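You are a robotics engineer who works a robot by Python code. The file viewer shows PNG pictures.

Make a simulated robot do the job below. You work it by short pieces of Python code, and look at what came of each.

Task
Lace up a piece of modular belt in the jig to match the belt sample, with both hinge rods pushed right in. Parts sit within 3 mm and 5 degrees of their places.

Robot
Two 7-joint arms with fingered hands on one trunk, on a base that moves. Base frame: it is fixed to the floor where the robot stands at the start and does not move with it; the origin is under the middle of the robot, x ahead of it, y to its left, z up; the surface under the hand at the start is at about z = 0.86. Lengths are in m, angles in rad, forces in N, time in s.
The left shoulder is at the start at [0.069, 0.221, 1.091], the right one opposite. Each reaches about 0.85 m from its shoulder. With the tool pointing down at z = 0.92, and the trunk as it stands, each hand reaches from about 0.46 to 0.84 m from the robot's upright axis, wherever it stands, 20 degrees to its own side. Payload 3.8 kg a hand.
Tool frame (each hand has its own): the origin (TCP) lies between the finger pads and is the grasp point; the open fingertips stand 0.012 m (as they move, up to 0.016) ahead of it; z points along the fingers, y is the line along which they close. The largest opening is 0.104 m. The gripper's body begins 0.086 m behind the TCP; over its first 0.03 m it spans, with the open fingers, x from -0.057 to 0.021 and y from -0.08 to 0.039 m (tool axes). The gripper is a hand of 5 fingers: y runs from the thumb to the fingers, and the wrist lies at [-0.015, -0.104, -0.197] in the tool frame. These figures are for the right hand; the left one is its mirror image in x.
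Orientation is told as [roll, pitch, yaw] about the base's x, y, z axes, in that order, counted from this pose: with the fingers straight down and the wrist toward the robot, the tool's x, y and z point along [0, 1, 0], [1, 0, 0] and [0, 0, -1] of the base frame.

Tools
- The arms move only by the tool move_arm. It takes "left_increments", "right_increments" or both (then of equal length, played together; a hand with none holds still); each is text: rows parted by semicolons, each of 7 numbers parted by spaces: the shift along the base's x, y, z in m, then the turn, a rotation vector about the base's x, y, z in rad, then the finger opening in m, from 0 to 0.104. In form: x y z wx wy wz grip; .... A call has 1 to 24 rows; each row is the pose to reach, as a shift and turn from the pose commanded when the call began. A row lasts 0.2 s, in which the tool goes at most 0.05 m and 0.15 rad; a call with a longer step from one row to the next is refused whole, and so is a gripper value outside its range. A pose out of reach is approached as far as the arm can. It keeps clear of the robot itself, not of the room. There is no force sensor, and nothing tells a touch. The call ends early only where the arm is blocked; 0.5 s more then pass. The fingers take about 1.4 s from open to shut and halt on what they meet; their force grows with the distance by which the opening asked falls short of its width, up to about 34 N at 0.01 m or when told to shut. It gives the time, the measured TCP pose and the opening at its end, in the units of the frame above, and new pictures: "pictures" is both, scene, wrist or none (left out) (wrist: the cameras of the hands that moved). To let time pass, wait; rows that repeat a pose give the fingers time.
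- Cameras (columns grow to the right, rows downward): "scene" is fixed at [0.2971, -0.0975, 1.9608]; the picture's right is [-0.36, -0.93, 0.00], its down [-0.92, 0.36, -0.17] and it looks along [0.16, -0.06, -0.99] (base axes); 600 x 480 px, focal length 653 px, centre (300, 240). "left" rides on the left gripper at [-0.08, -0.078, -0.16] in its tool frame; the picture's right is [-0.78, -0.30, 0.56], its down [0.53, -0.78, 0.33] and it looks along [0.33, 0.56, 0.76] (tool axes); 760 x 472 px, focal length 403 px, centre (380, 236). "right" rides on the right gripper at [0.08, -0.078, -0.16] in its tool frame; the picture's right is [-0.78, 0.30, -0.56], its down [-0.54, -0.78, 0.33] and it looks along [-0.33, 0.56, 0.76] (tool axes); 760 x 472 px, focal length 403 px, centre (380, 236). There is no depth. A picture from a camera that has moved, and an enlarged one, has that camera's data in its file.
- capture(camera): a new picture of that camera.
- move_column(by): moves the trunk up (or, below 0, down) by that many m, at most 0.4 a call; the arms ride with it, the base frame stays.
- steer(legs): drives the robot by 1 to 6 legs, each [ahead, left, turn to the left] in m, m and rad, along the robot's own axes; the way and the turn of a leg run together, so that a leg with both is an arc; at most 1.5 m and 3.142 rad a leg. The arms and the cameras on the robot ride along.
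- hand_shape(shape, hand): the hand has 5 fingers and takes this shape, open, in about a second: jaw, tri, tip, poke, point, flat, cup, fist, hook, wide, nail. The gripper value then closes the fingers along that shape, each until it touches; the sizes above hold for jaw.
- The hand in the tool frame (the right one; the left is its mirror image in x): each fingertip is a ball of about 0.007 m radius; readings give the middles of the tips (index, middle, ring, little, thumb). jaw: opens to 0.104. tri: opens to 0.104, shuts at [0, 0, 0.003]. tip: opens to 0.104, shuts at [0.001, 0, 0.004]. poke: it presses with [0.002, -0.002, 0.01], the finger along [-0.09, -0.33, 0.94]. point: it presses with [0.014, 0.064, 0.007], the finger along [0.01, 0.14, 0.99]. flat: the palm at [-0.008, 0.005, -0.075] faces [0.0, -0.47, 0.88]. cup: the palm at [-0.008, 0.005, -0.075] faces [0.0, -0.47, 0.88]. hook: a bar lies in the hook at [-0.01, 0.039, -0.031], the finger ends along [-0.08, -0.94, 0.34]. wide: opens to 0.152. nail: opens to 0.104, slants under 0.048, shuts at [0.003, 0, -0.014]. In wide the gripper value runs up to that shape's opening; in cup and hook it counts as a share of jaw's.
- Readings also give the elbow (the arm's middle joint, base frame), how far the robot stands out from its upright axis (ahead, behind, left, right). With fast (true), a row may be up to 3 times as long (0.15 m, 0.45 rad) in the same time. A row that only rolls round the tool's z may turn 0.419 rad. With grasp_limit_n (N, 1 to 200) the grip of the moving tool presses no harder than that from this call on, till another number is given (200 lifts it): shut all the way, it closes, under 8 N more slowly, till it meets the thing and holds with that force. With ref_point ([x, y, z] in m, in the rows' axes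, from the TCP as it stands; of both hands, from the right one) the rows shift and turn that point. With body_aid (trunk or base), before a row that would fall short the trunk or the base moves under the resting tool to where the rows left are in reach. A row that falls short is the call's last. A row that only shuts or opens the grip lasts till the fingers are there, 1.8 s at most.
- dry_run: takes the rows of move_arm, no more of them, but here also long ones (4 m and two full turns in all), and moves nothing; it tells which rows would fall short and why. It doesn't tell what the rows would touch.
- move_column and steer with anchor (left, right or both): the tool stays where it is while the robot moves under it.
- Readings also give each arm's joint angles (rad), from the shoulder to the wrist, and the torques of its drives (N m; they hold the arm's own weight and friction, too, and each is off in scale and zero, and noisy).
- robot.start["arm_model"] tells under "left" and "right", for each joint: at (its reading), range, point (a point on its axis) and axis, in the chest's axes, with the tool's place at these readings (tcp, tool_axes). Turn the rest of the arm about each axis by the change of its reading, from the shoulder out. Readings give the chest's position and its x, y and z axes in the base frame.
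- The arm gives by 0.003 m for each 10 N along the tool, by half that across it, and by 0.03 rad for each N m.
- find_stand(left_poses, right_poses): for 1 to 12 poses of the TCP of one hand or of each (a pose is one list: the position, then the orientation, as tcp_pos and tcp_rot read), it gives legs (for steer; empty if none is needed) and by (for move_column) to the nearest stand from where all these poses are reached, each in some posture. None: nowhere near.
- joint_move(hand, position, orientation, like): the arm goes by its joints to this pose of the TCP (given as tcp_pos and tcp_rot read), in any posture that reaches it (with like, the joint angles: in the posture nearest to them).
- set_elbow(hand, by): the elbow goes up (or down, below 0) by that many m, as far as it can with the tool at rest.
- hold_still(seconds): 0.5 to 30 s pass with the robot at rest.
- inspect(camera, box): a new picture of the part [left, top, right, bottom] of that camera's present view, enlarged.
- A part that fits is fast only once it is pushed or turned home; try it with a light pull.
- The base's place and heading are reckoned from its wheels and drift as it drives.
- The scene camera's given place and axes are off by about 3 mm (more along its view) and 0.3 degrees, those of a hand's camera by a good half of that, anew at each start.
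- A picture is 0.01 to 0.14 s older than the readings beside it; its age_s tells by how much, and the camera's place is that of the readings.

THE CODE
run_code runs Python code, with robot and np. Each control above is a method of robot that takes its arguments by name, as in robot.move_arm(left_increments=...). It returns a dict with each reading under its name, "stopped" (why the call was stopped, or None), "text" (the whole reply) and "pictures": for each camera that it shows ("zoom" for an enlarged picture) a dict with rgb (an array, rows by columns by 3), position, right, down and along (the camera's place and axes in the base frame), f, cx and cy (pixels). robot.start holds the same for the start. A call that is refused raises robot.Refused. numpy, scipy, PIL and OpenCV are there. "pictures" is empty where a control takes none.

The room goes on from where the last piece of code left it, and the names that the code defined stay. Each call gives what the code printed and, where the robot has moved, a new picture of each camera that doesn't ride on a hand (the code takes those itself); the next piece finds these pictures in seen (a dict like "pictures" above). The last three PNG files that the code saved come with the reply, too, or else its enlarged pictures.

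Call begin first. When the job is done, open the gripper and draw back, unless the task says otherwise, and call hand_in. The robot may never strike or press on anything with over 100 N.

Request:
begin()

```text
The code runs in /workdir/runs/start0.
time: 0.0
left_tcp_pos: [0.5062, 0.0038, 1.128]
left_tcp_rot: [0.001, 0.0, 0.0]
left_opening: 0.1038
left_shape: jaw
left_fingertips: [[-0.0057, 0.0585, 0.0031], [0.0106, 0.0588, 0.0038], [0.0275, 0.0603, 0.0001], [0.0424, 0.0571, -0.0187], [-0.0005, -0.0586, 0.0017]]
left_joint angles: [1.857, 0.29, -0.956, 1.702, 1.033, -2.011, 1.117]
left_joint torques: [11.72, -0.41, 10.19, 1.71, -0.43, 0.67, 0.0]
left_elbow: [0.3551, 0.2823, 1.133]
right_tcp_pos: [0.46, -0.3799, 1.1731]
right_tcp_rot: [0.0, 0.002, 0.001]
right_opening: 0.1037
right_shape: jaw
right_fingertips: [[0.0068, 0.0574, 0.0039], [-0.011, 0.06, 0.0038], [-0.0284, 0.0589, -0.0001], [-0.0434, 0.0573, -0.019], [-0.0001, -0.0587, 0.0023]]
right_joint angles: [1.578, 1.138, -0.375, 1.782, 1.316, -2.011, 0.386]
right_joint torques: [10.17, 1.69, 4.41, 0.57, -0.3, 0.71, 0.07]
right_elbow: [0.2037, -0.4824, 1.0906]
trunk travel left (down, up): [-0.175, 0.281]
robot x, y, heading: [-0.0006, -0.0001, -0.003]
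stands out: [0.583, 0.316, 0.353, 0.556]
chest position: [0.0304, -0.0016, 1.0993]
chest axes: [[0.9785, 0.0, -0.2062], [0.0, 1.0, 0.0001], [0.2062, -0.0001, 0.9785]]
at 0 s; pictures: scene
```

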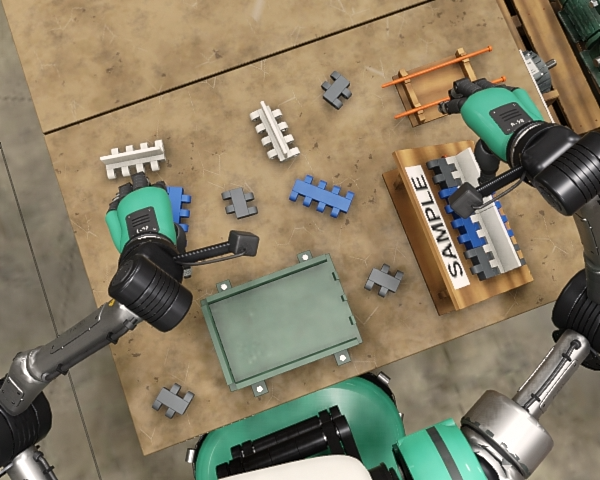

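```python
print(robot.start.keys())
for k,v in robot.start.items():
    if k not in('pictures','text'): print(k,v)
from PIL import Image
def save(p,name):
    Image.fromarray(p['rgb']).save(name)
r=robot.inspect(camera='scene',box=[370,130,560,330]); save(r['pictures']['zoom'],'sample.png')
print(r['text'])
r=robot.capture(camera='left'); save(r['pictures']['left'],'l.png')
r=robot.capture(camera='right'); save(r['pictures']['right'],'r.png')
```

```text
dict_keys(['stopped', 'text', 'time', 'left_tcp_pos', 'left_tcp_rot', 'left_opening', 'left_shape', 'left_fingertips', 'left_joint angles', 'left_joint torques', 'left_elbow', 'right_tcp_pos', 'right_tcp_rot', 'right_opening', 'right_shape', 'right_fingertips', 'right_joint angles', 'right_joint torques', 'right_elbow', 'trunk travel left (down, up)', 'robot x, y, heading', 'stands out', 'chest position', 'chest axes', 'pictures', 'arm_model'])
stopped None
time 0.0
left_tcp_pos [0.5062, 0.0038, 1.128]
left_tcp_rot [0.001, 0.0, 0.0]
left_opening 0.1038
left_shape jaw
left_fingertips [[-0.0057, 0.0585, 0.0031], [0.0106, 0.0588, 0.0038], [0.0275, 0.0603, 0.0001], [0.0424, 0.0571, -0.0187], [-0.0005, -0.0586, 0.0017]]
left_joint angles [1.857, 0.29, -0.956, 1.702, 1.033, -2.011, 1.117]
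left_joint torques [11.72, -0.41, 10.19, 1.71, -0.43, 0.67, 0.0]
left_elbow [0.3551, 0.2823, 1.133]
right_tcp_pos [0.46, -0.3799, 1.1731]
right_tcp_rot [0.0, 0.002, 0.001]
right_opening 0.1037
right_shape jaw
right_fingertips [[0.0068, 0.0574, 0.0039], [-0.011, 0.06, 0.0038], [-0.0284, 0.0589, -0.0001], [-0.0434, 0.0573, -0.019], [-0.0001, -0.0587, 0.0023]]
right_joint angles [1.578, 1.138, -0.375, 1.782, 1.316, -2.011, 0.386]
right_joint torques [10.17, 1.69, 4.41, 0.57, -0.3, 0.71, 0.07]
right_elbow [0.2037, -0.4824, 1.0906]
trunk travel left (down, up) [-0.175, 0.281]
robot x, y, heading [-0.0006, -0.0001, -0.003]
stands out [0.583, 0.316, 0.353, 0.556]
chest position [0.0304, -0.0016, 1.0993]
chest axes [[0.9785, 0.0, -0.2062], [0.0, 1.0, 0.0001], [0.2062, -0.0001, 0.9785]]
arm_model {'left': {'at': [1.85686, 0.28955, -0.95627, 1.70135, 1.03358, -2.0101, 1.11736], 'range': [[-1.15192, 2.96706], [-0.40143, 2.56563], [-2.56563, 2.56563], [0.03491, 2.51327], [-2.86234, 2.86234], [-2.00713, 2.00713], [-3.00197, 3.00197]], 'point': [[0.0396, 0.1522, 0.0002], [0.0396, 0.2212, 0.0002], [0.1202, 0.2462, 0.0239], [0.3099, 0.2814, 0.0975], [0.3309, 0.2014, 0.1686], [0.3176, 0.02, 0.2976], [0.3591, 0.02, 0.2614]], 'axis': [[0.0, -1.0, 0.0001], [-0.2825, 0.0001, 0.9593], [-0.9193, -0.2855, -0.2707], [0.3887, -0.5526, -0.7372], [0.0594, 0.8135, -0.5785], [-0.591, -0.4384, -0.6771], [-0.7533, -0.0002, 0.6576]], 'slides': [False, False, False, False, False, False, False], 'tcp': [0.4605, 0.005, 0.1261], 'tool_axes': [[-0.0004, 1.0, -0.0002], [0.9786, 0.0004, 0.2059], [0.2059, -0.0001, -0.9786]]}, 'right': {'at': [1.57795, 1.13848, -0.37594, 1.78268, 1.31528, -2.0101, 0.38642], 'range': [[-1.15192, 2.96706], [-0.40143, 2.56563], [-2.56563, 2.56563], [0.03491, 2.51327], [-2.86234, 2.86234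], [-2.00713, 2.00713], [-3.00197, 3.00197]], 'point': [[0.0396, -0.152, 0.0002], [0.0396, -0.221, 0.0002], [0.0763, -0.3005, 0.0005], [0.1716, -0.4816, 0.0288], [0.21, -0.4711, 0.1303], [0.2615, -0.3949, 0.3335], [0.303, -0.3949, 0.2973]], 'axis': [[0.0, -1.0, 0.0001], [0.0075, -0.0001, -1.0], [0.4189, -0.908, 0.0032], [-0.8473, -0.3896, 0.3609], [0.231, 0.3415, 0.9111], [0.2486, -0.926, 0.284], [0.7531, 0.0004, -0.6579]], 'slides': [False, False, False, False, False, False, False], 'tcp': [0.4043, -0.3799, 0.1619], 'tool_axes': [[-0.0007, 1.0, -0.0003], [0.9786, 0.0008, 0.2056], [0.2056, -0.0001, -0.9786]]}}
2.40 times; it has an f, cx and cy of its own
at 0 s; pictures: sample.png, l.png, r.png
```

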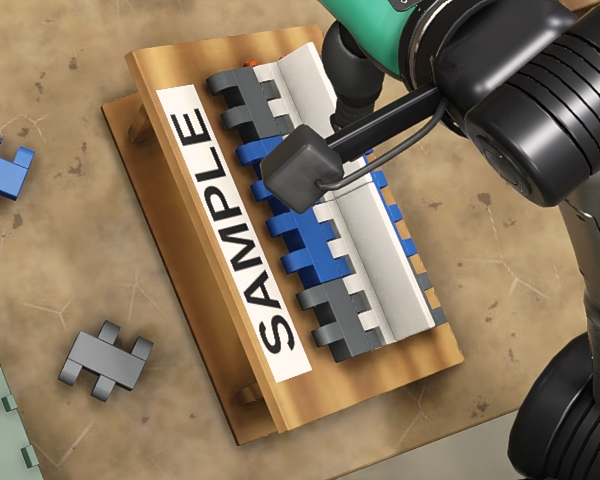

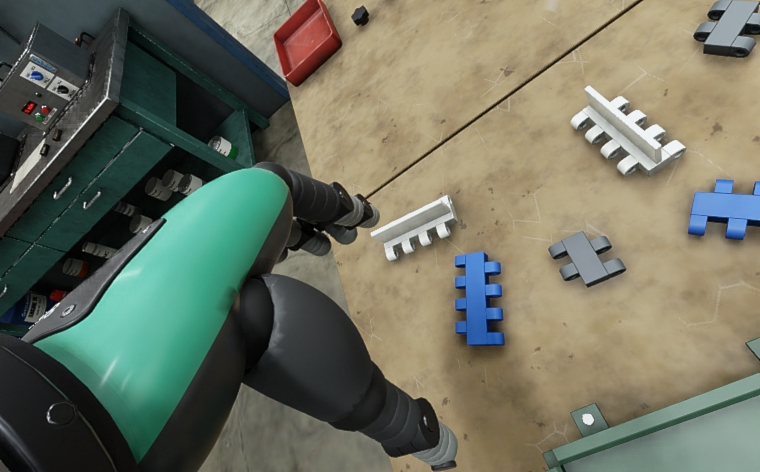

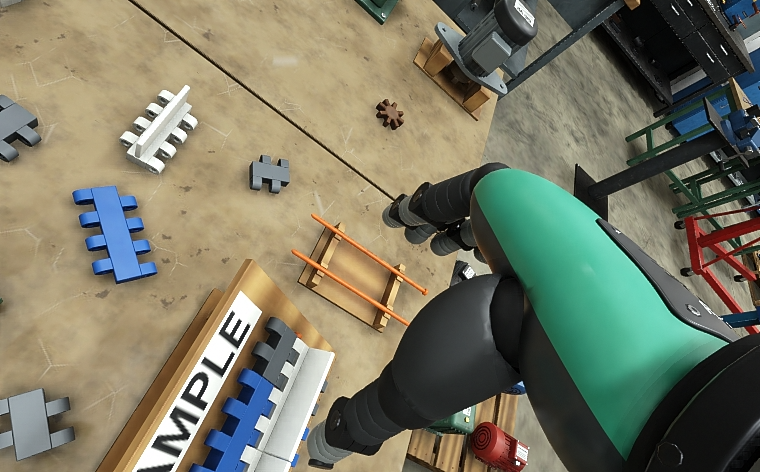

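```python
from scipy.spatial.transform import Rotation as Rot
import cv2, json
from PIL import Image
def save(p,name):
    Image.fromarray(p['rgb'] if isinstance(p,dict) else p).save(name)
def ray(p,u,v):
    d=np.array(p['along'])+np.array(p['right'])*(u-p['cx'])/p['f']+np.array(p['down'])*(v-p['cy'])/p['f']
    return np.array(p['position']),d/np.linalg.norm(d)
def bp(p,u,v,z=0.86):
    o,d=ray(p,u,v); return o+d*(z-o[2])/d[2]
def proj(p,X):
    X=np.asarray(X,float)-np.array(p['position'])
    w=X@np.array(p['along'])
    return np.stack([p['cx']+p['f']*(X@np.array(p['right']))/w,p['cy']+p['f']*(X@np.array(p['down']))/w],-1)
R0=np.array([[0,1,0],[1,0,0],[0,0,-1.]]).T
def Rof(rpy): return Rot.from_euler('xyz',rpy).as_matrix()@R0
def rpyof(R): return Rot.from_matrix(R@R0.T).as_euler('xyz')
S=robot.start
def show(r,h=None):
    for hh in ([h] if h else ['left','right']):
        print(hh,r[hh+'_tcp_pos'],r[hh+'_tcp_rot'],r[hh+'_opening'],'q',r[hh+'_joint angles'])
    print('t',r['time'],'stopped',r['stopped'])
p=S['pictures']['scene']
print({k:v for k,v in p.items() if k!='rgb'})
for n,(u,v) in dict(jigc=(282,322),j1=(203,300),j2=(330,255),j3=(361,343),j4=(232,390),w1=(133,158),w2=(274,132),g1=(337,90),g2=(240,203),b1=(322,195),b2=(178,210),g3=(384,280),g4=(173,401),rod=(440,70),samp=(470,215),tc=(145,455)).items():
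    print(n,bp(p,u,v).round(3))
rows=lambda d,n,g:';'.join(' '.join(f'{x:.5f}' for x in list(np.array(d)*(i+1)/n)+[g]) for i in range(n))
r=robot.move_arm(left_increments=rows([-0.03,0.3,0.02,0,0,0],8,0.104),right_increments=rows([-0.05,-0.2,0.0,0,0,0],8,0.104),pictures='both')
print(r['text'])
save(r['pictures']['left'],'l.png');save(r['pictures']['right'],'r.png')
```

```text
{'position': array([ 0.2971, -0.0975,  1.9608]), 'right': array([-0.3641, -0.9313,  0.    ]), 'down': array([-0.9179,  0.3589, -0.1695]), 'along': array([ 0.1579, -0.0617, -0.9855]), 'f': 653.4, 'cx': 300.0, 'cy': 240.0, 'age_s': 0.036}
jigc [ 0.355 -0.088  0.86 ]
j1 [0.437 0.023 0.86 ]
j2 [ 0.431 -0.205  0.86 ]
j3 [ 0.274 -0.198  0.86 ]
j4 [0.281 0.029 0.86 ]
w1 [0.715 0.052 0.86 ]
w2 [ 0.67  -0.194  0.86 ]
g1 [ 0.702 -0.326  0.86 ]
g2 [ 0.572 -0.094  0.86 ]
b1 [ 0.533 -0.231  0.86 ]
b2 [0.599 0.01  0.86 ]
g3 [ 0.358 -0.274  0.86 ]
g4 [0.3   0.125 0.86 ]
rod [ 0.67  -0.512  0.86 ]
samp [ 0.408 -0.455  0.86 ]
tc [0.236 0.196 0.86 ]
time: 2.9
left_tcp_pos: [0.4749, 0.3044, 1.1459]
left_tcp_rot: [0.001, 0.002, 0.0]
left_opening: 0.1038
left_shape: jaw
left_fingertips: [[-0.0057, 0.0585, 0.0031], [0.0106, 0.0588, 0.0038], [0.0275, 0.0603, 0.0001], [0.0424, 0.0571, -0.0187], [-0.0005, -0.0586, 0.0017]]
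left_joint angles: [1.936, 1.225, -0.96, 1.918, 1.47, -1.765, 0.635]
left_joint torques: [8.15, -2.21, 9.97, 0.13, -0.21, 0.99, -0.01]
left_elbow: [0.1836, 0.4877, 1.1276]
right_tcp_pos: [0.4092, -0.5802, 1.1748]
right_tcp_rot: [0.0, 0.002, 0.002]
right_opening: 0.1037
right_shape: jaw
right_fingertips: [[0.0068, 0.0574, 0.0039], [-0.011, 0.06, 0.0038], [-0.0284, 0.0589, -0.0001], [-0.0434, 0.0573, -0.019], [-0.0001, -0.0587, 0.0023]]
right_joint angles: [1.613, 1.431, -0.398, 1.337, 1.377, -1.902, -0.19]
right_joint torques: [7.65, 2.0, 4.15, 1.97, 0.07, 0.59, 0.07]
right_elbow: [0.1237, -0.5102, 1.1108]
left joints allow a turn about the tool's z of: [1.745, -1.92]
right joints allow a turn about the tool's z of: [0.873, -0.524]
trunk travel left (down, up): [-0.175, 0.281]
robot x, y, heading: [-0.0006, -0.0001, -0.003]
stands out: [0.552, 0.316, 0.561, 0.643]
chest position: [0.0298, -0.0008, 1.1009]
chest axes: [[0.9789, 0.0, -0.2041], [0.0, 1.0, 0.0001], [0.2041, -0.0001, 0.9789]]
at 3 s; pictures: scene, l.png, r.png
```

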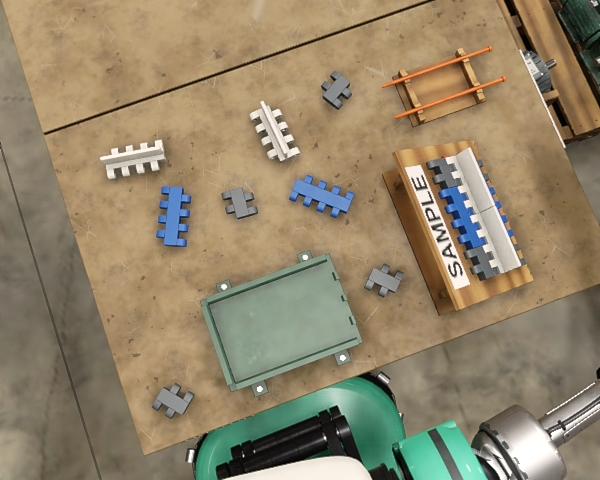

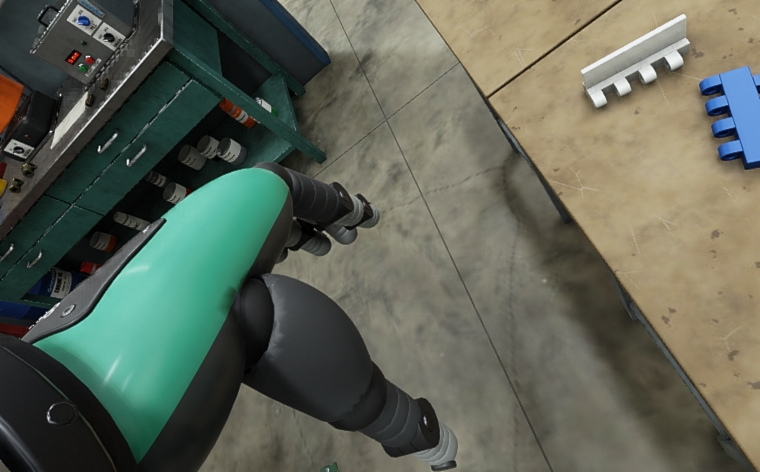

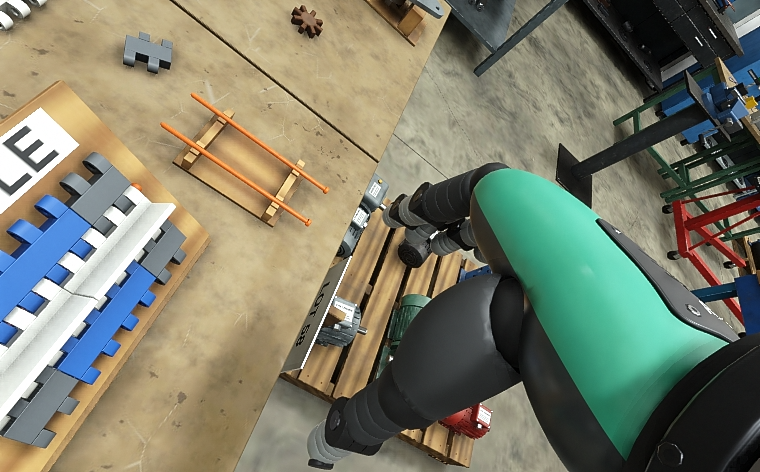

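```python
r=robot.inspect(camera='scene',box=[385,135,545,320]); save(r['pictures']['zoom'],'sample.png'); zs=r['pictures']['zoom']
r=robot.inspect(camera='scene',box=[190,240,375,405]); save(r['pictures']['zoom'],'jig.png'); zj=r['pictures']['zoom']
r=robot.inspect(camera='right',box=[0,90,340,472]); save(r['pictures']['zoom'],'r.png')
```

```text
at 3 s; pictures: sample.png, jig.png, r.png
```

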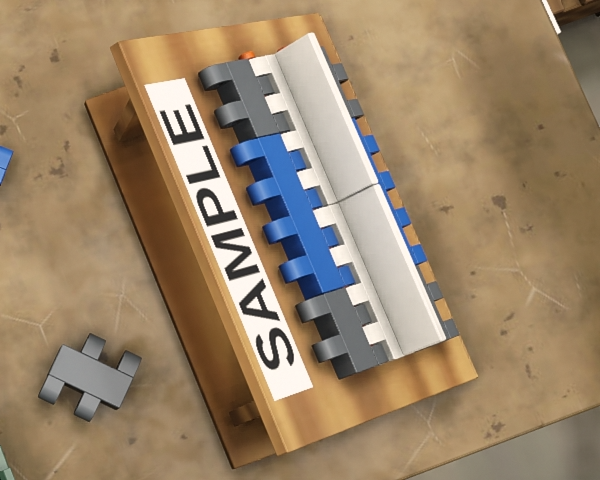

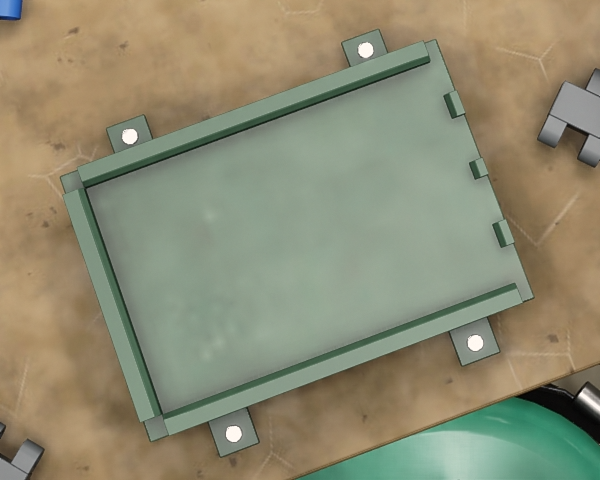

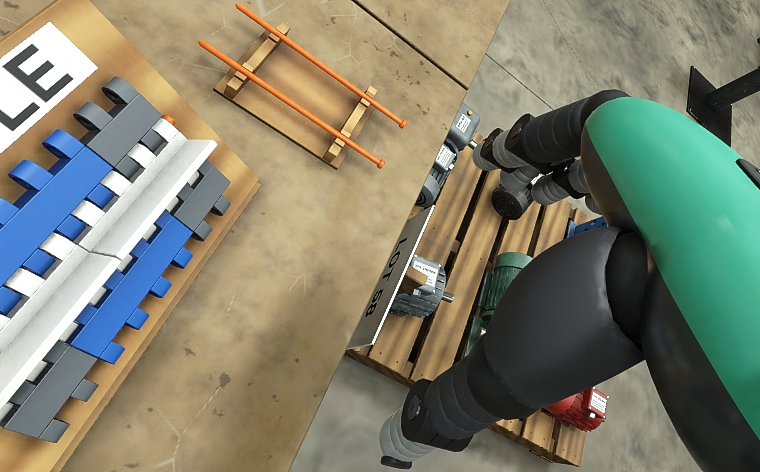

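```python
ims=[]
Z={}
for n,(u,v) in dict(w1=(133,158),w2=(274,132),g1=(337,90),g2=(240,203),b1=(322,195),b2=(174,215),g3=(384,280),g4=(173,401)).items():
    r=robot.inspect(camera='scene',box=[u-50,v-40,u+50,v+40]); Z[n]=r['pictures']['zoom']; ims.append(Z[n]['rgb'])
print(ims[0].shape)
save(np.vstack([np.hstack(ims[0:2]),np.hstack(ims[2:4])]),'a.png')
save(np.vstack([np.hstack(ims[4:6]),np.hstack(ims[6:8])]),'b.png')
r=robot.inspect(camera='scene',box=[375,25,520,141]); Z['rods']=r['pictures']['zoom']; save(Z['rods'],'c.png')
```

```text
(480, 600, 3)
at 3 s; pictures: a.png, b.png, c.png
```

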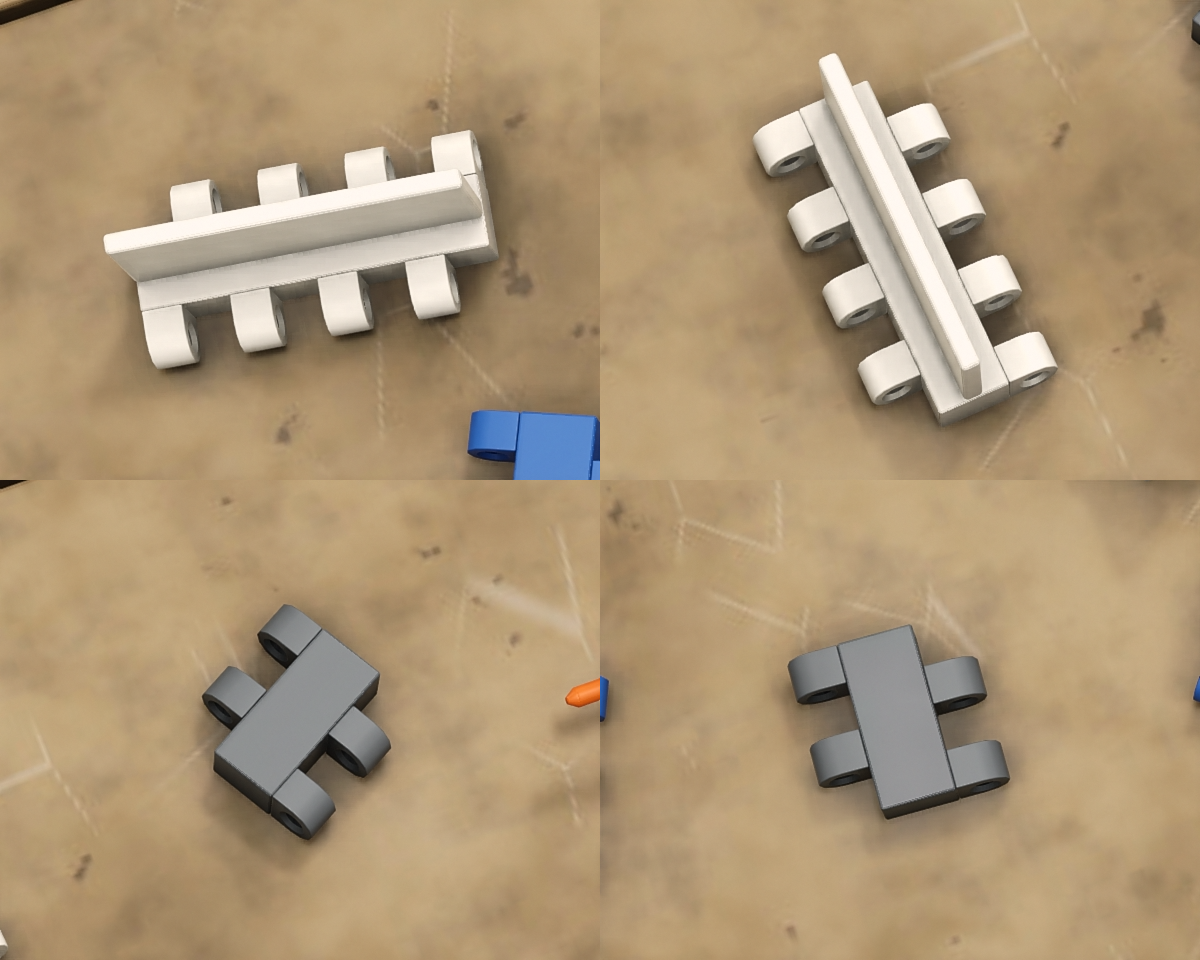

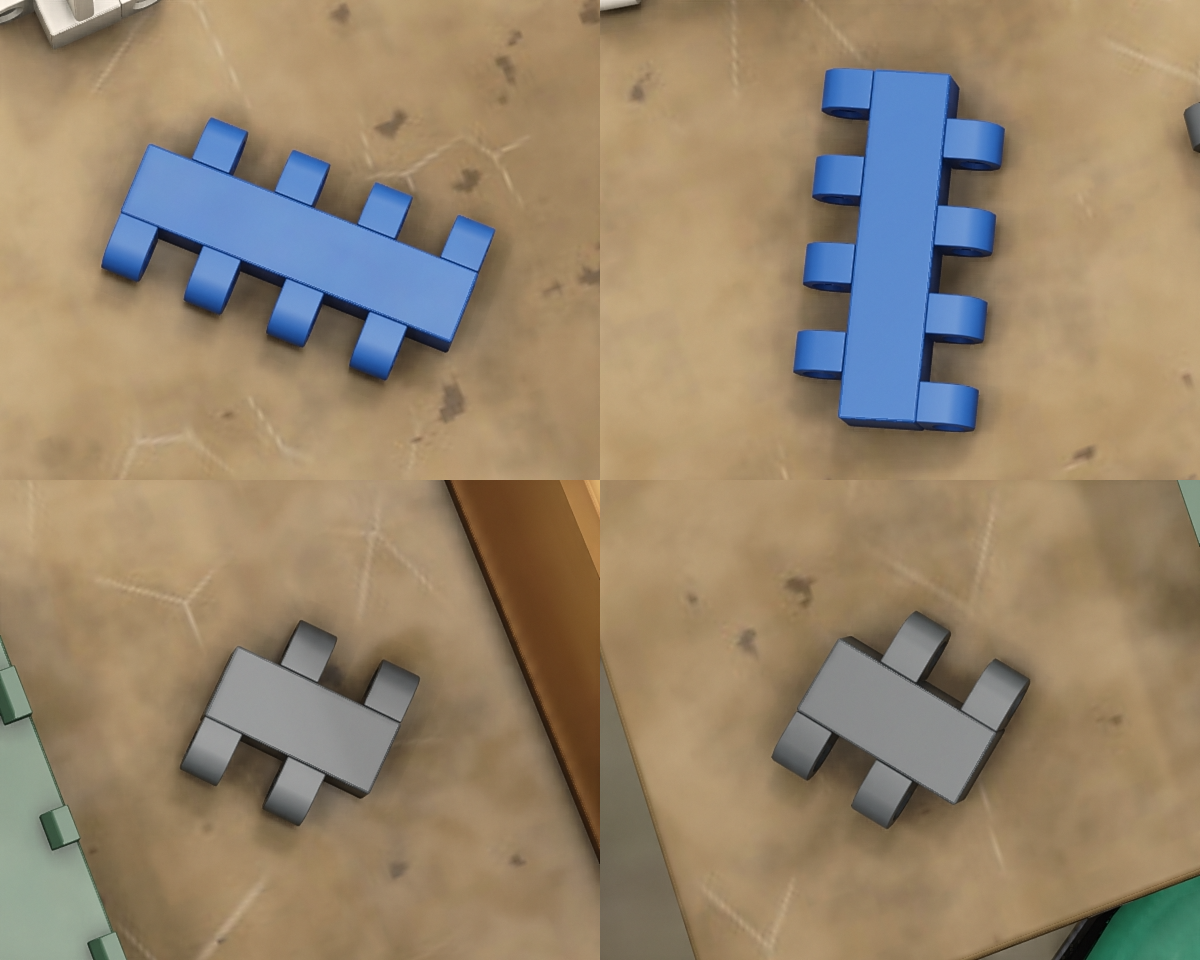

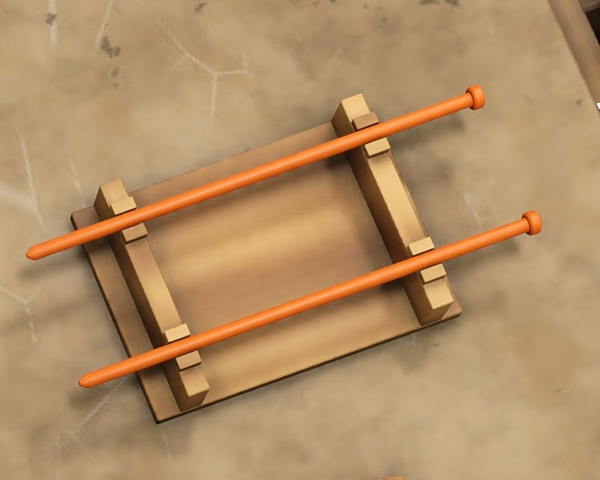

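```python
from scipy.optimize import least_squares
AM=S['arm_model']
def fk_chest(h,q,allj=False):
    m=AM[h]; R=np.eye(3); t=np.zeros(3); pts=[]
    for i in range(7):
        a=np.array(m['axis'][i]); a=a/np.linalg.norm(a); p_=np.array(m['point'][i])
        pts.append(R@p_+t)
        Ri=Rot.from_rotvec(a*(q[i]-m['at'][i])).as_matrix(); ti=p_-Ri@p_
        t=R@ti+t; R=R@Ri
    P=R@np.array(m['tcp'])+t; Rt=R@np.array(m['tool_axes']).T
    return (P,Rt,pts) if allj else (P,Rt)
def chest(r): return np.array(r['chest position']),np.array(r['chest axes']).T
def fk(h,q,ch):
    P,R=fk_chest(h,q); return ch[1]@P+ch[0],ch[1]@R
def ik(h,P,R,ch,q0=None,n=1,margin=0.03):
    rg=np.array(AM[h]['range']); lo,hi=rg[:,0]+margin,rg[:,1]-margin
    best=None
    for k in range(n):
        qs=np.clip(np.array(q0 if q0 is not None else AM[h]['at'])+(0 if k==0 else np.random.randn(7)*0.8),lo+1e-3,hi-1e-3)
        def f(q):
            p_,R_=fk(h,q,ch); return np.r_[p_-P,0.3*Rot.from_matrix(R_@R.T).as_rotvec(),0.0005*(q-qs)]
        s=least_squares(f,qs,bounds=(lo,hi),max_nfev=40)
        e=np.linalg.norm(s.fun[:6])
        if best is None or e<best[0]: best=(e,s.x)
        if e<5e-4: break
    return best
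last=robot.hold_still(seconds=0.5)
for h in('left','right'):
    P,R=fk(h,last[h+'_joint angles'],chest(last)); print(P,rpyof(R))
for poses in [[[0.33,-0.02,0.88,0,0,0],[0.39,-0.02,0.88,0,0,0],[0.33,-0.3,0.88,0,0,0],[0.33,-0.3,0.98,0,0,0],[0.33,-0.02,0.98,0,0,0]],
              [[0.33,-0.02,0.88,0,0,0],[0.33,-0.3,0.98,0,0,0],[0.33,-0.02,0.98,0,0,0],[0.69,-0.5,0.9,0,0,0],[0.69,-0.32,0.87,0,0,0.5]]]:
    print(robot.find_stand(right_poses=poses)['text'])
```

```text
[0.47558487 0.30472236 1.14717504] [-0.00029429 -0.00054334  0.0010888 ]
[ 0.40813828 -0.58199562  1.17622335] [-8.58778921e-05 -1.87197813e-04 -4.02713048e-04]
legs: [[-0.075, 0.0, 0.0]]
by: 0.0
legs: [[-0.075, -0.3, 0.0], [0.0, 0.0, 0.524]]
by: -0.1
at 3 s; pictures: scene
```

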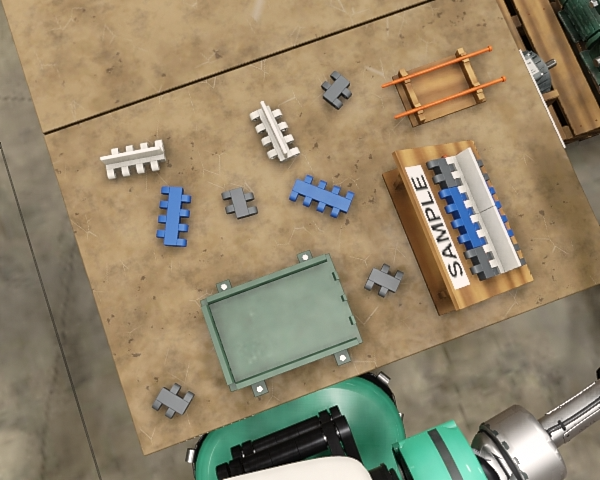

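```python
import time
ch=chest(last)
t0=time.time()
def fastfk_setup(h):
    m=AM[h]; A=np.array(m['axis']); A/=np.linalg.norm(A,axis=1)[:,None]
    K=np.array([[[0,-a[2],a[1]],[a[2],0,-a[0]],[-a[1],a[0],0]] for a in A])
    return A,K,K@K,np.array(m['point']),np.array(m['at']),np.array(m['tcp']),np.array(m['tool_axes']).T,np.array(m['range'])
FF={h:fastfk_setup(h) for h in('left','right')}
def fkJ(h,q):
    A,K,K2,Pp,at,tcp,TA,rg=FF[h]; R=np.eye(3); t=np.zeros(3); ax=np.zeros((7,3)); pt=np.zeros((7,3))
    d=q-at; Rs=np.eye(3)+np.sin(d)[:,None,None]*K+(1-np.cos(d))[:,None,None]*K2
    for i in range(7):
        ax[i]=R@A[i]; pt[i]=R@Pp[i]+t; R=R@Rs[i]; t=pt[i]-R@Pp[i]
    P=R@tcp+t
    return P,R@TA,np.vstack([np.cross(ax,P-pt).T,ax.T]),pt
def ik2(h,P,R,ch,q0=None,n=1,margin=0.02,it=60):
    Pc=ch[1].T@(np.asarray(P)-ch[0]); Rc=ch[1].T@R; rg=FF[h][7]; lo,hi=rg[:,0]+margin,rg[:,1]-margin; best=(9,None)
    for k in range(n):
        q=np.clip(np.array(q0 if q0 is not None else AM[h]['at'])+(0 if k==0 else np.random.randn(7)*0.8),lo,hi)
        for _ in range(it):
            p_,R_,J,_=fkJ(h,q); e=np.r_[Pc-p_,0.3*cv2.Rodrigues(Rc@R_.T)[0].ravel()]; J[3:]*=0.3
            en=np.linalg.norm(e)
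            if en<3e-4: break
            for _ in range(2):
                dq=J.T@np.linalg.solve(J@J.T+(1e-4+0.02*en*en)*np.eye(6),e)
                bad=((q>=hi-1e-6)&(dq>0))|((q<=lo+1e-6)&(dq<0))
                if not bad.any(): break
                J[:,bad]=0
            q=np.clip(q+dq*min(1,0.4/np.abs(dq).max()),lo,hi)
        if en<best[0]: best=(en,q)
        if en<3e-4: break
    return best
for yaw in (-1.2,-0.6,0,0.6,1.2,1.57):
    print('yaw',yaw,'cols y=0.2..-0.6')
    for x in np.arange(0.85,0.29,-0.05):
        s=''
        for y in np.arange(0.2,-0.61,-0.1):
            e,q=ik2('right',[x,y,0.88],Rof([0,0,yaw]),ch,q0=[1,0.6,-0.5,1.3,1,-1.5,0.3],n=2,it=30)
            s+=' #' if e<1e-3 else ' .'
        print(f'{x:.2f}',s)
print(time.time()-t0)
```

```text
yaw -1.2 cols y=0.2..-0.6
0.85  . . . . . . . . .
0.80  . . . . . . . . .
0.75  . . . . . . . . .
0.70  . . . # # # # # .
0.65  . . # # # # # # #
0.60  . . # # # # # # #
0.55  . # # # # # # # #
0.50  . # # # # # # # #
0.45  . # # # # # # # #
0.40  . # # # # # # # #
0.35  . # # # # . . # #
0.30  . . # # . . . # #
yaw -0.6 cols y=0.2..-0.6
0.85  . . . . . . . . .
0.80  . . . . . . . . .
0.75  . . . # # # # . .
0.70  . . # # # # # # .
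0.65  . # # # # # # # #
0.60  . # # # # # # # #
0.55  . # # # # # # # #
0.50  . # # # # # # # #
0.45  . # # # # # # # #
0.40  . # # # . . # # #
0.35  . # # . . . . # #
0.30  . # # . . . . # #
yaw 0 cols y=0.2..-0.6
0.85  . . . . . . . . .
0.80  . . . . . . . . .
0.75  . . # # # # # . .
0.70  . # # # # # # # .
0.65  . # # # # # # # #
0.60  # # # # # # # # #
0.55  # # # # # # # # #
0.50  # # # # # # # # #
0.45  # # # # # # # # #
0.40  # # # . . . # # #
0.35  # # # . . . # # #
0.30  # # . . . . . # #
yaw 0.6 cols y=0.2..-0.6
0.85  . . . . . . . . .
0.80  . . . . . . . . .
0.75  . . # # # # . . .
0.70  . # # # # # # . .
0.65  # # # # # # # # .
0.60  # # # # # # # # .
0.55  # # # # # # # # #
0.50  # # # # # # # # #
0.45  # # # # # # # # #
0.40  # # # # # # # # #
0.35  # # . . . . # # #
0.30  # # . . . . # # #
yaw 1.2 cols y=0.2..-0.6
0.85  . . . . . . . . .
0.80  . . . . . . . . .
0.75  . . . . . . . . .
0.70  . . # # # . . . .
0.65  . # # # # # . . .
0.60  # # # # # # # . .
0.55  # # # # # # # # .
0.50  # # # # # # # # .
0.45  # # # # # # # # #
0.40  # # # # # # # # #
0.35  # # # # # # # # #
0.30  # # . . . # # # #
yaw 1.57 cols y=0.2..-0.6
0.85  . . . . . . . . .
0.80  . . . . . . . . .
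0.75  . . . . . . . . .
0.70  . . . . . . . . .
0.65  . . # # # # . . .
0.60  . # # # # # # . .
0.55  # # # # # # # . .
0.50  # # # # # # # # .
0.45  # # # # # # # # .
0.40  # # # # # # # # #
0.35  # # # # # # # # #
0.30  # # # . # # # # #
11.172082424163818
at 3 s; pictures: none, as the robot has not moved
```

```python
scene0=seen['scene'] if 'scene' in seen else S['pictures']['scene']
r=robot.steer(legs=[[-0.15,0,0]]); print(r['text'])
ch0=chest(r)
r=robot.move_column(by=-0.1); print(r['text'])
last=r
```

```text
time: 5.4
left_tcp_pos: [0.3306, 0.3032, 1.1461]
left_tcp_rot: [0.001, 0.002, -0.001]
left_opening: 0.1038
left_shape: jaw
left_fingertips: [[-0.0057, 0.0585, 0.0031], [0.0106, 0.0588, 0.0038], [0.0275, 0.0603, 0.0001], [0.0424, 0.0571, -0.0187], [-0.0005, -0.0586, 0.0017]]
left_joint angles: [1.936, 1.225, -0.96, 1.918, 1.47, -1.765, 0.635]
left_joint torques: [7.89, -2.55, 9.89, 0.1, -0.22, 0.93, 0.02]
left_elbow: [0.0408, 0.4867, 1.1312]
right_tcp_pos: [0.2591, -0.5828, 1.1749]
right_tcp_rot: [0.0, 0.002, -0.001]
right_opening: 0.1036
right_shape: jaw
right_fingertips: [[0.0068, 0.0574, 0.0039], [-0.011, 0.06, 0.0038], [-0.0284, 0.0589, -0.0001], [-0.0434, 0.0573, -0.019], [-0.0001, -0.0587, 0.0023]]
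right_joint angles: [1.613, 1.429, -0.398, 1.337, 1.377, -1.904, -0.188]
right_joint torques: [8.26, 1.72, 4.53, 1.84, 0.02, 0.6, 0.04]
right_elbow: [-0.0259, -0.5068, 1.1109]
trunk travel left (down, up): [-0.176, 0.28]
robot x, y, heading: [-0.1486, 0.002, -0.004]
stands out: [0.553, 0.329, 0.561, 0.643]
chest position: [-0.1164, -0.0015, 1.1005]
chest axes: [[0.9788, -0.0025, -0.2049], [0.0025, 1.0, 0.0001], [0.2049, -0.0006, 0.9788]]
time: 7.2
left_tcp_pos: [0.3278, 0.3038, 1.048]
left_tcp_rot: [0.001, -0.005, 0.0]
left_opening: 0.1038
left_shape: jaw
left_fingertips: [[-0.0057, 0.0585, 0.0031], [0.0106, 0.0588, 0.0038], [0.0275, 0.0603, 0.0001], [0.0424, 0.0571, -0.0187], [-0.0005, -0.0586, 0.0017]]
left_joint angles: [1.808, 1.134, -0.482, 2.0, 1.422, -2.012, 0.661]
left_joint torques: [7.02, 1.2, 7.48, 0.04, -0.19, 0.94, -0.03]
left_elbow: [0.103, 0.4798, 0.9834]
right_tcp_pos: [0.2585, -0.5817, 1.0768]
right_tcp_rot: [0.0, 0.002, 0.001]
right_opening: 0.1036
right_shape: jaw
right_fingertips: [[0.0068, 0.0574, 0.0039], [-0.011, 0.06, 0.0038], [-0.0284, 0.0589, -0.0001], [-0.0434, 0.0573, -0.019], [-0.0001, -0.0587, 0.0023]]
right_joint angles: [1.667, 1.459, -0.176, 1.379, 1.377, -2.021, -0.192]
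right_joint torques: [6.55, 3.39, 3.29, 2.39, 0.0, 0.59, 0.12]
right_elbow: [0.0111, -0.5134, 0.9917]
trunk travel left (down, up): [-0.076, 0.38]
robot x, y, heading: [-0.1485, 0.002, -0.004]
stands out: [0.55, 0.329, 0.558, 0.643]
chest position: [-0.0735, -0.0007, 0.9884]
chest axes: [[0.9327, -0.0024, -0.3606], [0.0025, 1.0, -0.0001], [0.3606, -0.0009, 0.9327]]
at 7 s; pictures: scene
```

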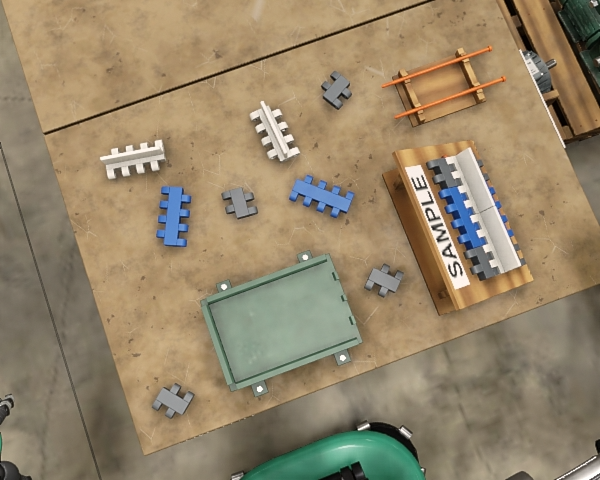

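```python
ch1=chest(last)
pts=dict(w1=(0.707,0.05),w2=(0.663,-0.192),g1=(0.695,-0.322),g2=(0.567,-0.094),b1=(0.53,-0.229),b2=(0.594,0.008),g3=(0.357,-0.271),g4=(0.3,0.121),rod1=(0.68,-0.5),rod2=(0.61,-0.5),jn=(0.31,-0.17),jn2=(0.31,0),jf=(0.4,-0.1),tail=(0.335,-0.38))
yaws=np.arange(-2,2.01,0.25)
print('yaws',yaws)
for nm,c in(('high',ch0),('low',ch1)):
  for n,(x,y) in pts.items():
    s=''
    for h in('right','left'):
        s+=' '+h[0]+':'
        for yaw in yaws:
            if h=='left' and y<-0.25: continue
            e,q=ik2(h,[x,y,0.89],Rof([0,0,yaw]),c,q0=[1,0.6,-0.5,1.3,1,-1.5,0.3],n=2,it=25)
            s+=('#' if e<1e-3 else '.') if abs(yaw)>0.01 else ('O' if e<1e-3 else 'o')
    print(nm,f'{n:5s}',s)
```

```text
yaws [-2.   -1.75 -1.5  -1.25 -1.   -0.75 -0.5  -0.25  0.    0.25  0.5   0.75
  1.    1.25  1.5   1.75  2.  ]
high w1     r:........o........ l:........o........
high w2     r:........o........ l:........o........
high g1     r:........o........ l:
high g2     r:....####O####.... l:.....###O........
high b1     r:.#######O#####... l:........o........
high b2     r:.......#O###..... l:.....###O##......
high g3     r:########O######## l:
high g4     r:...#####O######## l:########O########
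high rod1   r:........o........ l:
high rod2   r:........o........ l:
high jn     r:########O######## l:########O###.....
high jn2    r:########O######## l:########O########
high jf     r:########O######## l:########O#####...
high tail   r:########O######## l:
low w1     r:........o........ l:........o........
low w2     r:......##O#....... l:........o........
low g1     r:........o........ l:
low g2     r:...#####O######.. l:....####O#.......
low b1     r:########O#######. l:........o........
low b2     r:......##O####.... l:....####O###.....
low g3     r:########O######## l:
low g4     r:...#####O######## l:########O########
low rod1   r:........o........ l:
low rod2   r:....####o........ l:
low jn     r:########O######## l:########O###.....
low jn2    r:########O######## l:########O########
low jf     r:########O######## l:########O#####...
low tail   r:########O######## l:
at 7 s; pictures: none, as the robot has not moved
```

```python
last=robot.move_column(by=0.1)
CMD={}
def sync(r=None):
    r=r or last
    for h in('left','right'):
        CMD[h]=[np.array(r[h+'_tcp_pos']),Rof(r[h+'_tcp_rot']),CMD[h][2] if h in CMD else 0.104]
sync()
LOG=[]
def meas(h='right',r=None):
    r=r or last
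    return np.array(r[h+'_tcp_pos']),Rof(r[h+'_tcp_rot'])
def mkrows(h,wps,v=0.03,w=0.12):
    P0,Rc,g0=CMD[h]; out=[]; Pa,Ra,ga=P0,Rc,g0
    for (P,R,g) in wps:
        P=Pa if P is None else np.asarray(P,float); R=Ra if R is None else R; g=ga if g is None else g
        rv=Rot.from_matrix(R@Ra.T).as_rotvec()
        n=max(1,int(np.ceil(max(np.linalg.norm(P-Pa)/v,np.linalg.norm(rv)/w)-1e-9)))
        for i in range(1,n+1):
            s=i/n; out.append((Pa+(P-Pa)*s,Rot.from_rotvec(rv*s).as_matrix()@Ra,ga+(g-ga)*s))
        Pa,Ra,ga=P,R,g
    return out
def rowtxt(h,rs):
    P0,Rc,g0=CMD[h]
    return ';'.join(' '.join(f'{x:.5f}' for x in list(P-P0)+list(Rot.from_matrix(R@Rc.T).as_rotvec())+[g]) for P,R,g in rs)
def path(wps,h='right',v=0.03,w=0.12,quiet=False,**kw):
    global last
    rs=mkrows(h,wps,v,w)
    while rs:
        c,rs=rs[:24],rs[24:]
        last=robot.move_arm(**{h+'_increments':rowtxt(h,c)},**kw)
        CMD[h]=[c[-1][0].copy(),c[-1][1].copy(),c[-1][2]]
        Pm,Rm=meas(h); e=Pm-CMD[h][0]; er=Rot.from_matrix(Rm@CMD[h][1].T).as_rotvec()
        LOG.append((h,CMD[h][0].copy(),CMD[h][1].copy(),Pm,Rm))
        if last['stopped'] or np.linalg.norm(e)>0.008:
            print('!!',last['stopped'],'err',e.round(4),er.round(3)); print(last['text']); raise RuntimeError('move short')
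    if not quiet: print(h[0],'at',Pm.round(4),np.round(last[h+'_tcp_rot'],3),'open',last[h+'_opening'],'err mm',(e*1e3).round(1),er.round(3))
    return last
def go(P=None,rpy=None,g=None,h='right',**kw):
    R=None if rpy is None else (rpy if np.shape(rpy)==(3,3) else Rof(rpy))
    return path([(P,R,g)],h,**kw)
def rel(d,h='right',g=None,**kw): return go(CMD[h][0]+np.array(d),None,g,h,**kw)
def dry(wps,h='right',v=0.03,w=0.12):
    rs=mkrows(h,wps,v,w)
    if len(rs)>24: rs=[(P,R,g) for P,R,g in mkrows(h,wps,9,9)]
    print(robot.dry_run(**{h+'_increments':rowtxt(h,rs)})['text'])
def cap(c='right',name=None):
    p=robot.capture(camera=c)['pictures'][c]
    if name: save(p,name)
    return p
def zoom(c,box,name=None):
    p=robot.inspect(camera=c,box=[int(round(b)) for b in box])['pictures']['zoom']
    if name: save(p,name)
    return p
show(last)
path([([0.33,-0.5,1.15],None,None),([0.40,-0.2,1.08],Rof([0,0,0]),None),([0.37,-0.15,1.0],None,None)])
print(last['text'])
V=[cap('right','r.png')]
```

```text
left [0.3304, 0.3023, 1.1442] [-0.003, 0.002, -0.001] 0.1038 q [1.534, 1.014, -0.431, 1.92, 1.255, -2.004, 0.583]
right [0.2601, -0.5825, 1.1743] [0.003, -0.003, 0.0] 0.1036 q [1.454, 1.318, -0.101, 1.339, 1.223, -2.004, -0.218]
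t 9.2 stopped None
r at [ 0.3712 -0.1521  1.0006] [-0.002  0.002 -0.002] open 0.1036 err mm [ 1.2 -2.1  0.6] [-0.002  0.002 -0.002]
time: 14.2
left_tcp_pos: [0.3291, 0.3028, 1.1458]
left_tcp_rot: [-0.003, 0.0, -0.001]
left_opening: 0.1038
left_shape: jaw
left_fingertips: [[-0.0057, 0.0585, 0.0031], [0.0106, 0.0588, 0.0038], [0.0275, 0.0603, 0.0001], [0.0424, 0.0571, -0.0187], [-0.0005, -0.0586, 0.0017]]
left_joint angles: [1.522, 1.004, -0.417, 1.918, 1.243, -2.011, 0.578]
left_joint torques: [8.64, 2.45, 8.33, 1.64, -0.22, 1.08, 0.02]
left_elbow: [0.0915, 0.4622, 1.077]
right_tcp_pos: [0.3712, -0.1521, 1.0006]
right_tcp_rot: [-0.002, 0.002, -0.002]
right_opening: 0.1036
right_shape: jaw
right_fingertips: [[0.0068, 0.0574, 0.0039], [-0.011, 0.06, 0.0038], [-0.0284, 0.0589, -0.0001], [-0.0434, 0.0573, -0.019], [-0.0001, -0.0587, 0.0023]]
right_joint angles: [1.442, 0.824, -0.873, 2.084, 0.983, -1.756, 0.972]
right_joint torques: [13.37, 0.36, 6.35, 0.15, -0.77, 0.43, 0.03]
right_elbow: [0.1301, -0.4223, 1.0385]
right joints allow a turn about the tool's z of: [2.443, -3.491]
trunk travel left (down, up): [-0.176, 0.28]
robot x, y, heading: [-0.1485, 0.002, -0.004]
stands out: [0.594, 0.329, 0.54, 0.496]
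chest position: [-0.1189, 0.0001, 1.1014]
chest axes: [[0.979, -0.0025, -0.2036], [0.0025, 1.0, 0.0], [0.2036, -0.0005, 0.9791]]
at 14 s; pictures: scene, r.png
```

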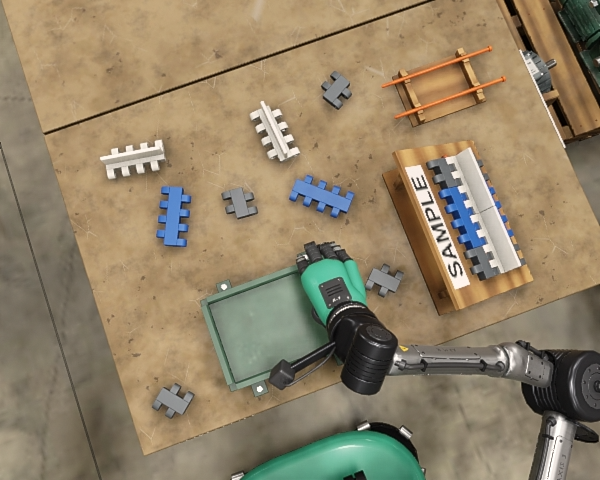

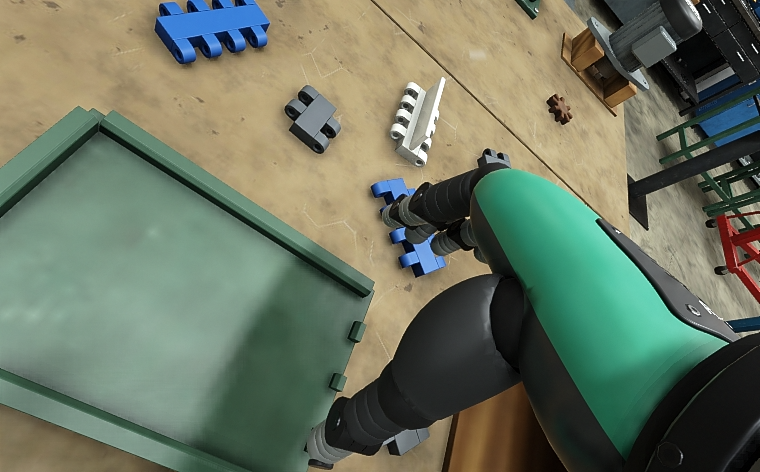

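```python
def capv(name=None):
    p=cap('right',name); p['tcp']=meas(); p['cmd']=(CMD['right'][0].copy(),CMD['right'][1].copy()); return p
V[0]['tcp']=meas(); V[0]['cmd']=(CMD['right'][0].copy(),CMD['right'][1].copy())
for P,yaw in [([0.33,-0.22,1.04],0.0),([0.36,-0.22,1.04],0.7),([0.42,-0.22,1.04],1.4),([0.5,-0.15,1.02],0.7),([0.5,-0.1,1.0],0),([0.36,-0.08,1.02],-0.7),([0.36,-0.02,1.02],-1.3)]:
    go(P,[0,0,yaw]); V.append(capv())
save(np.vstack([np.hstack([V[1]['rgb'],V[2]['rgb']]),np.hstack([V[3]['rgb'],V[4]['rgb']])]),'a.png')
save(np.vstack([np.hstack([V[5]['rgb'],V[6]['rgb']]),np.hstack([V[7]['rgb'],V[0]['rgb']])]),'b.png')
```

```text
r at [ 0.3294 -0.2189  1.0413] [0.    0.001 0.   ] open 0.1036 err mm [-0.6  1.1  1.3] [0.    0.001 0.   ]
r at [ 0.3578 -0.2195  1.0406] [-0.004  0.005  0.698] open 0.1036 err mm [-2.2  0.5  0.6] [-0.006  0.001 -0.002]
r at [ 0.4184 -0.2215  1.0403] [-0.003  0.005  1.4  ] open 0.1036 err mm [-1.6 -1.5  0.3] [-0.005 -0.002  0.   ]
r at [ 0.4996 -0.1492  1.0215] [-0.004  0.006  0.699] open 0.1036 err mm [-0.4  0.8  1.5] [-0.007  0.002 -0.001]
r at [ 0.5001 -0.1002  1.    ] [ 0.001  0.005 -0.003] open 0.1036 err mm [ 0.1 -0.2  0. ] [ 0.001  0.005 -0.003]
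r at [ 0.3586 -0.0817  1.0224] [ 0.     0.006 -0.703] open 0.1036 err mm [-1.4 -1.7  2.4] [ 0.004  0.005 -0.003]
r at [ 0.3593 -0.0194  1.022 ] [-0.005  0.003 -1.303] open 0.1036 err mm [-0.7  0.6  2. ] [ 0.002  0.006 -0.003]
at 26 s; pictures: scene, a.png, b.png
```

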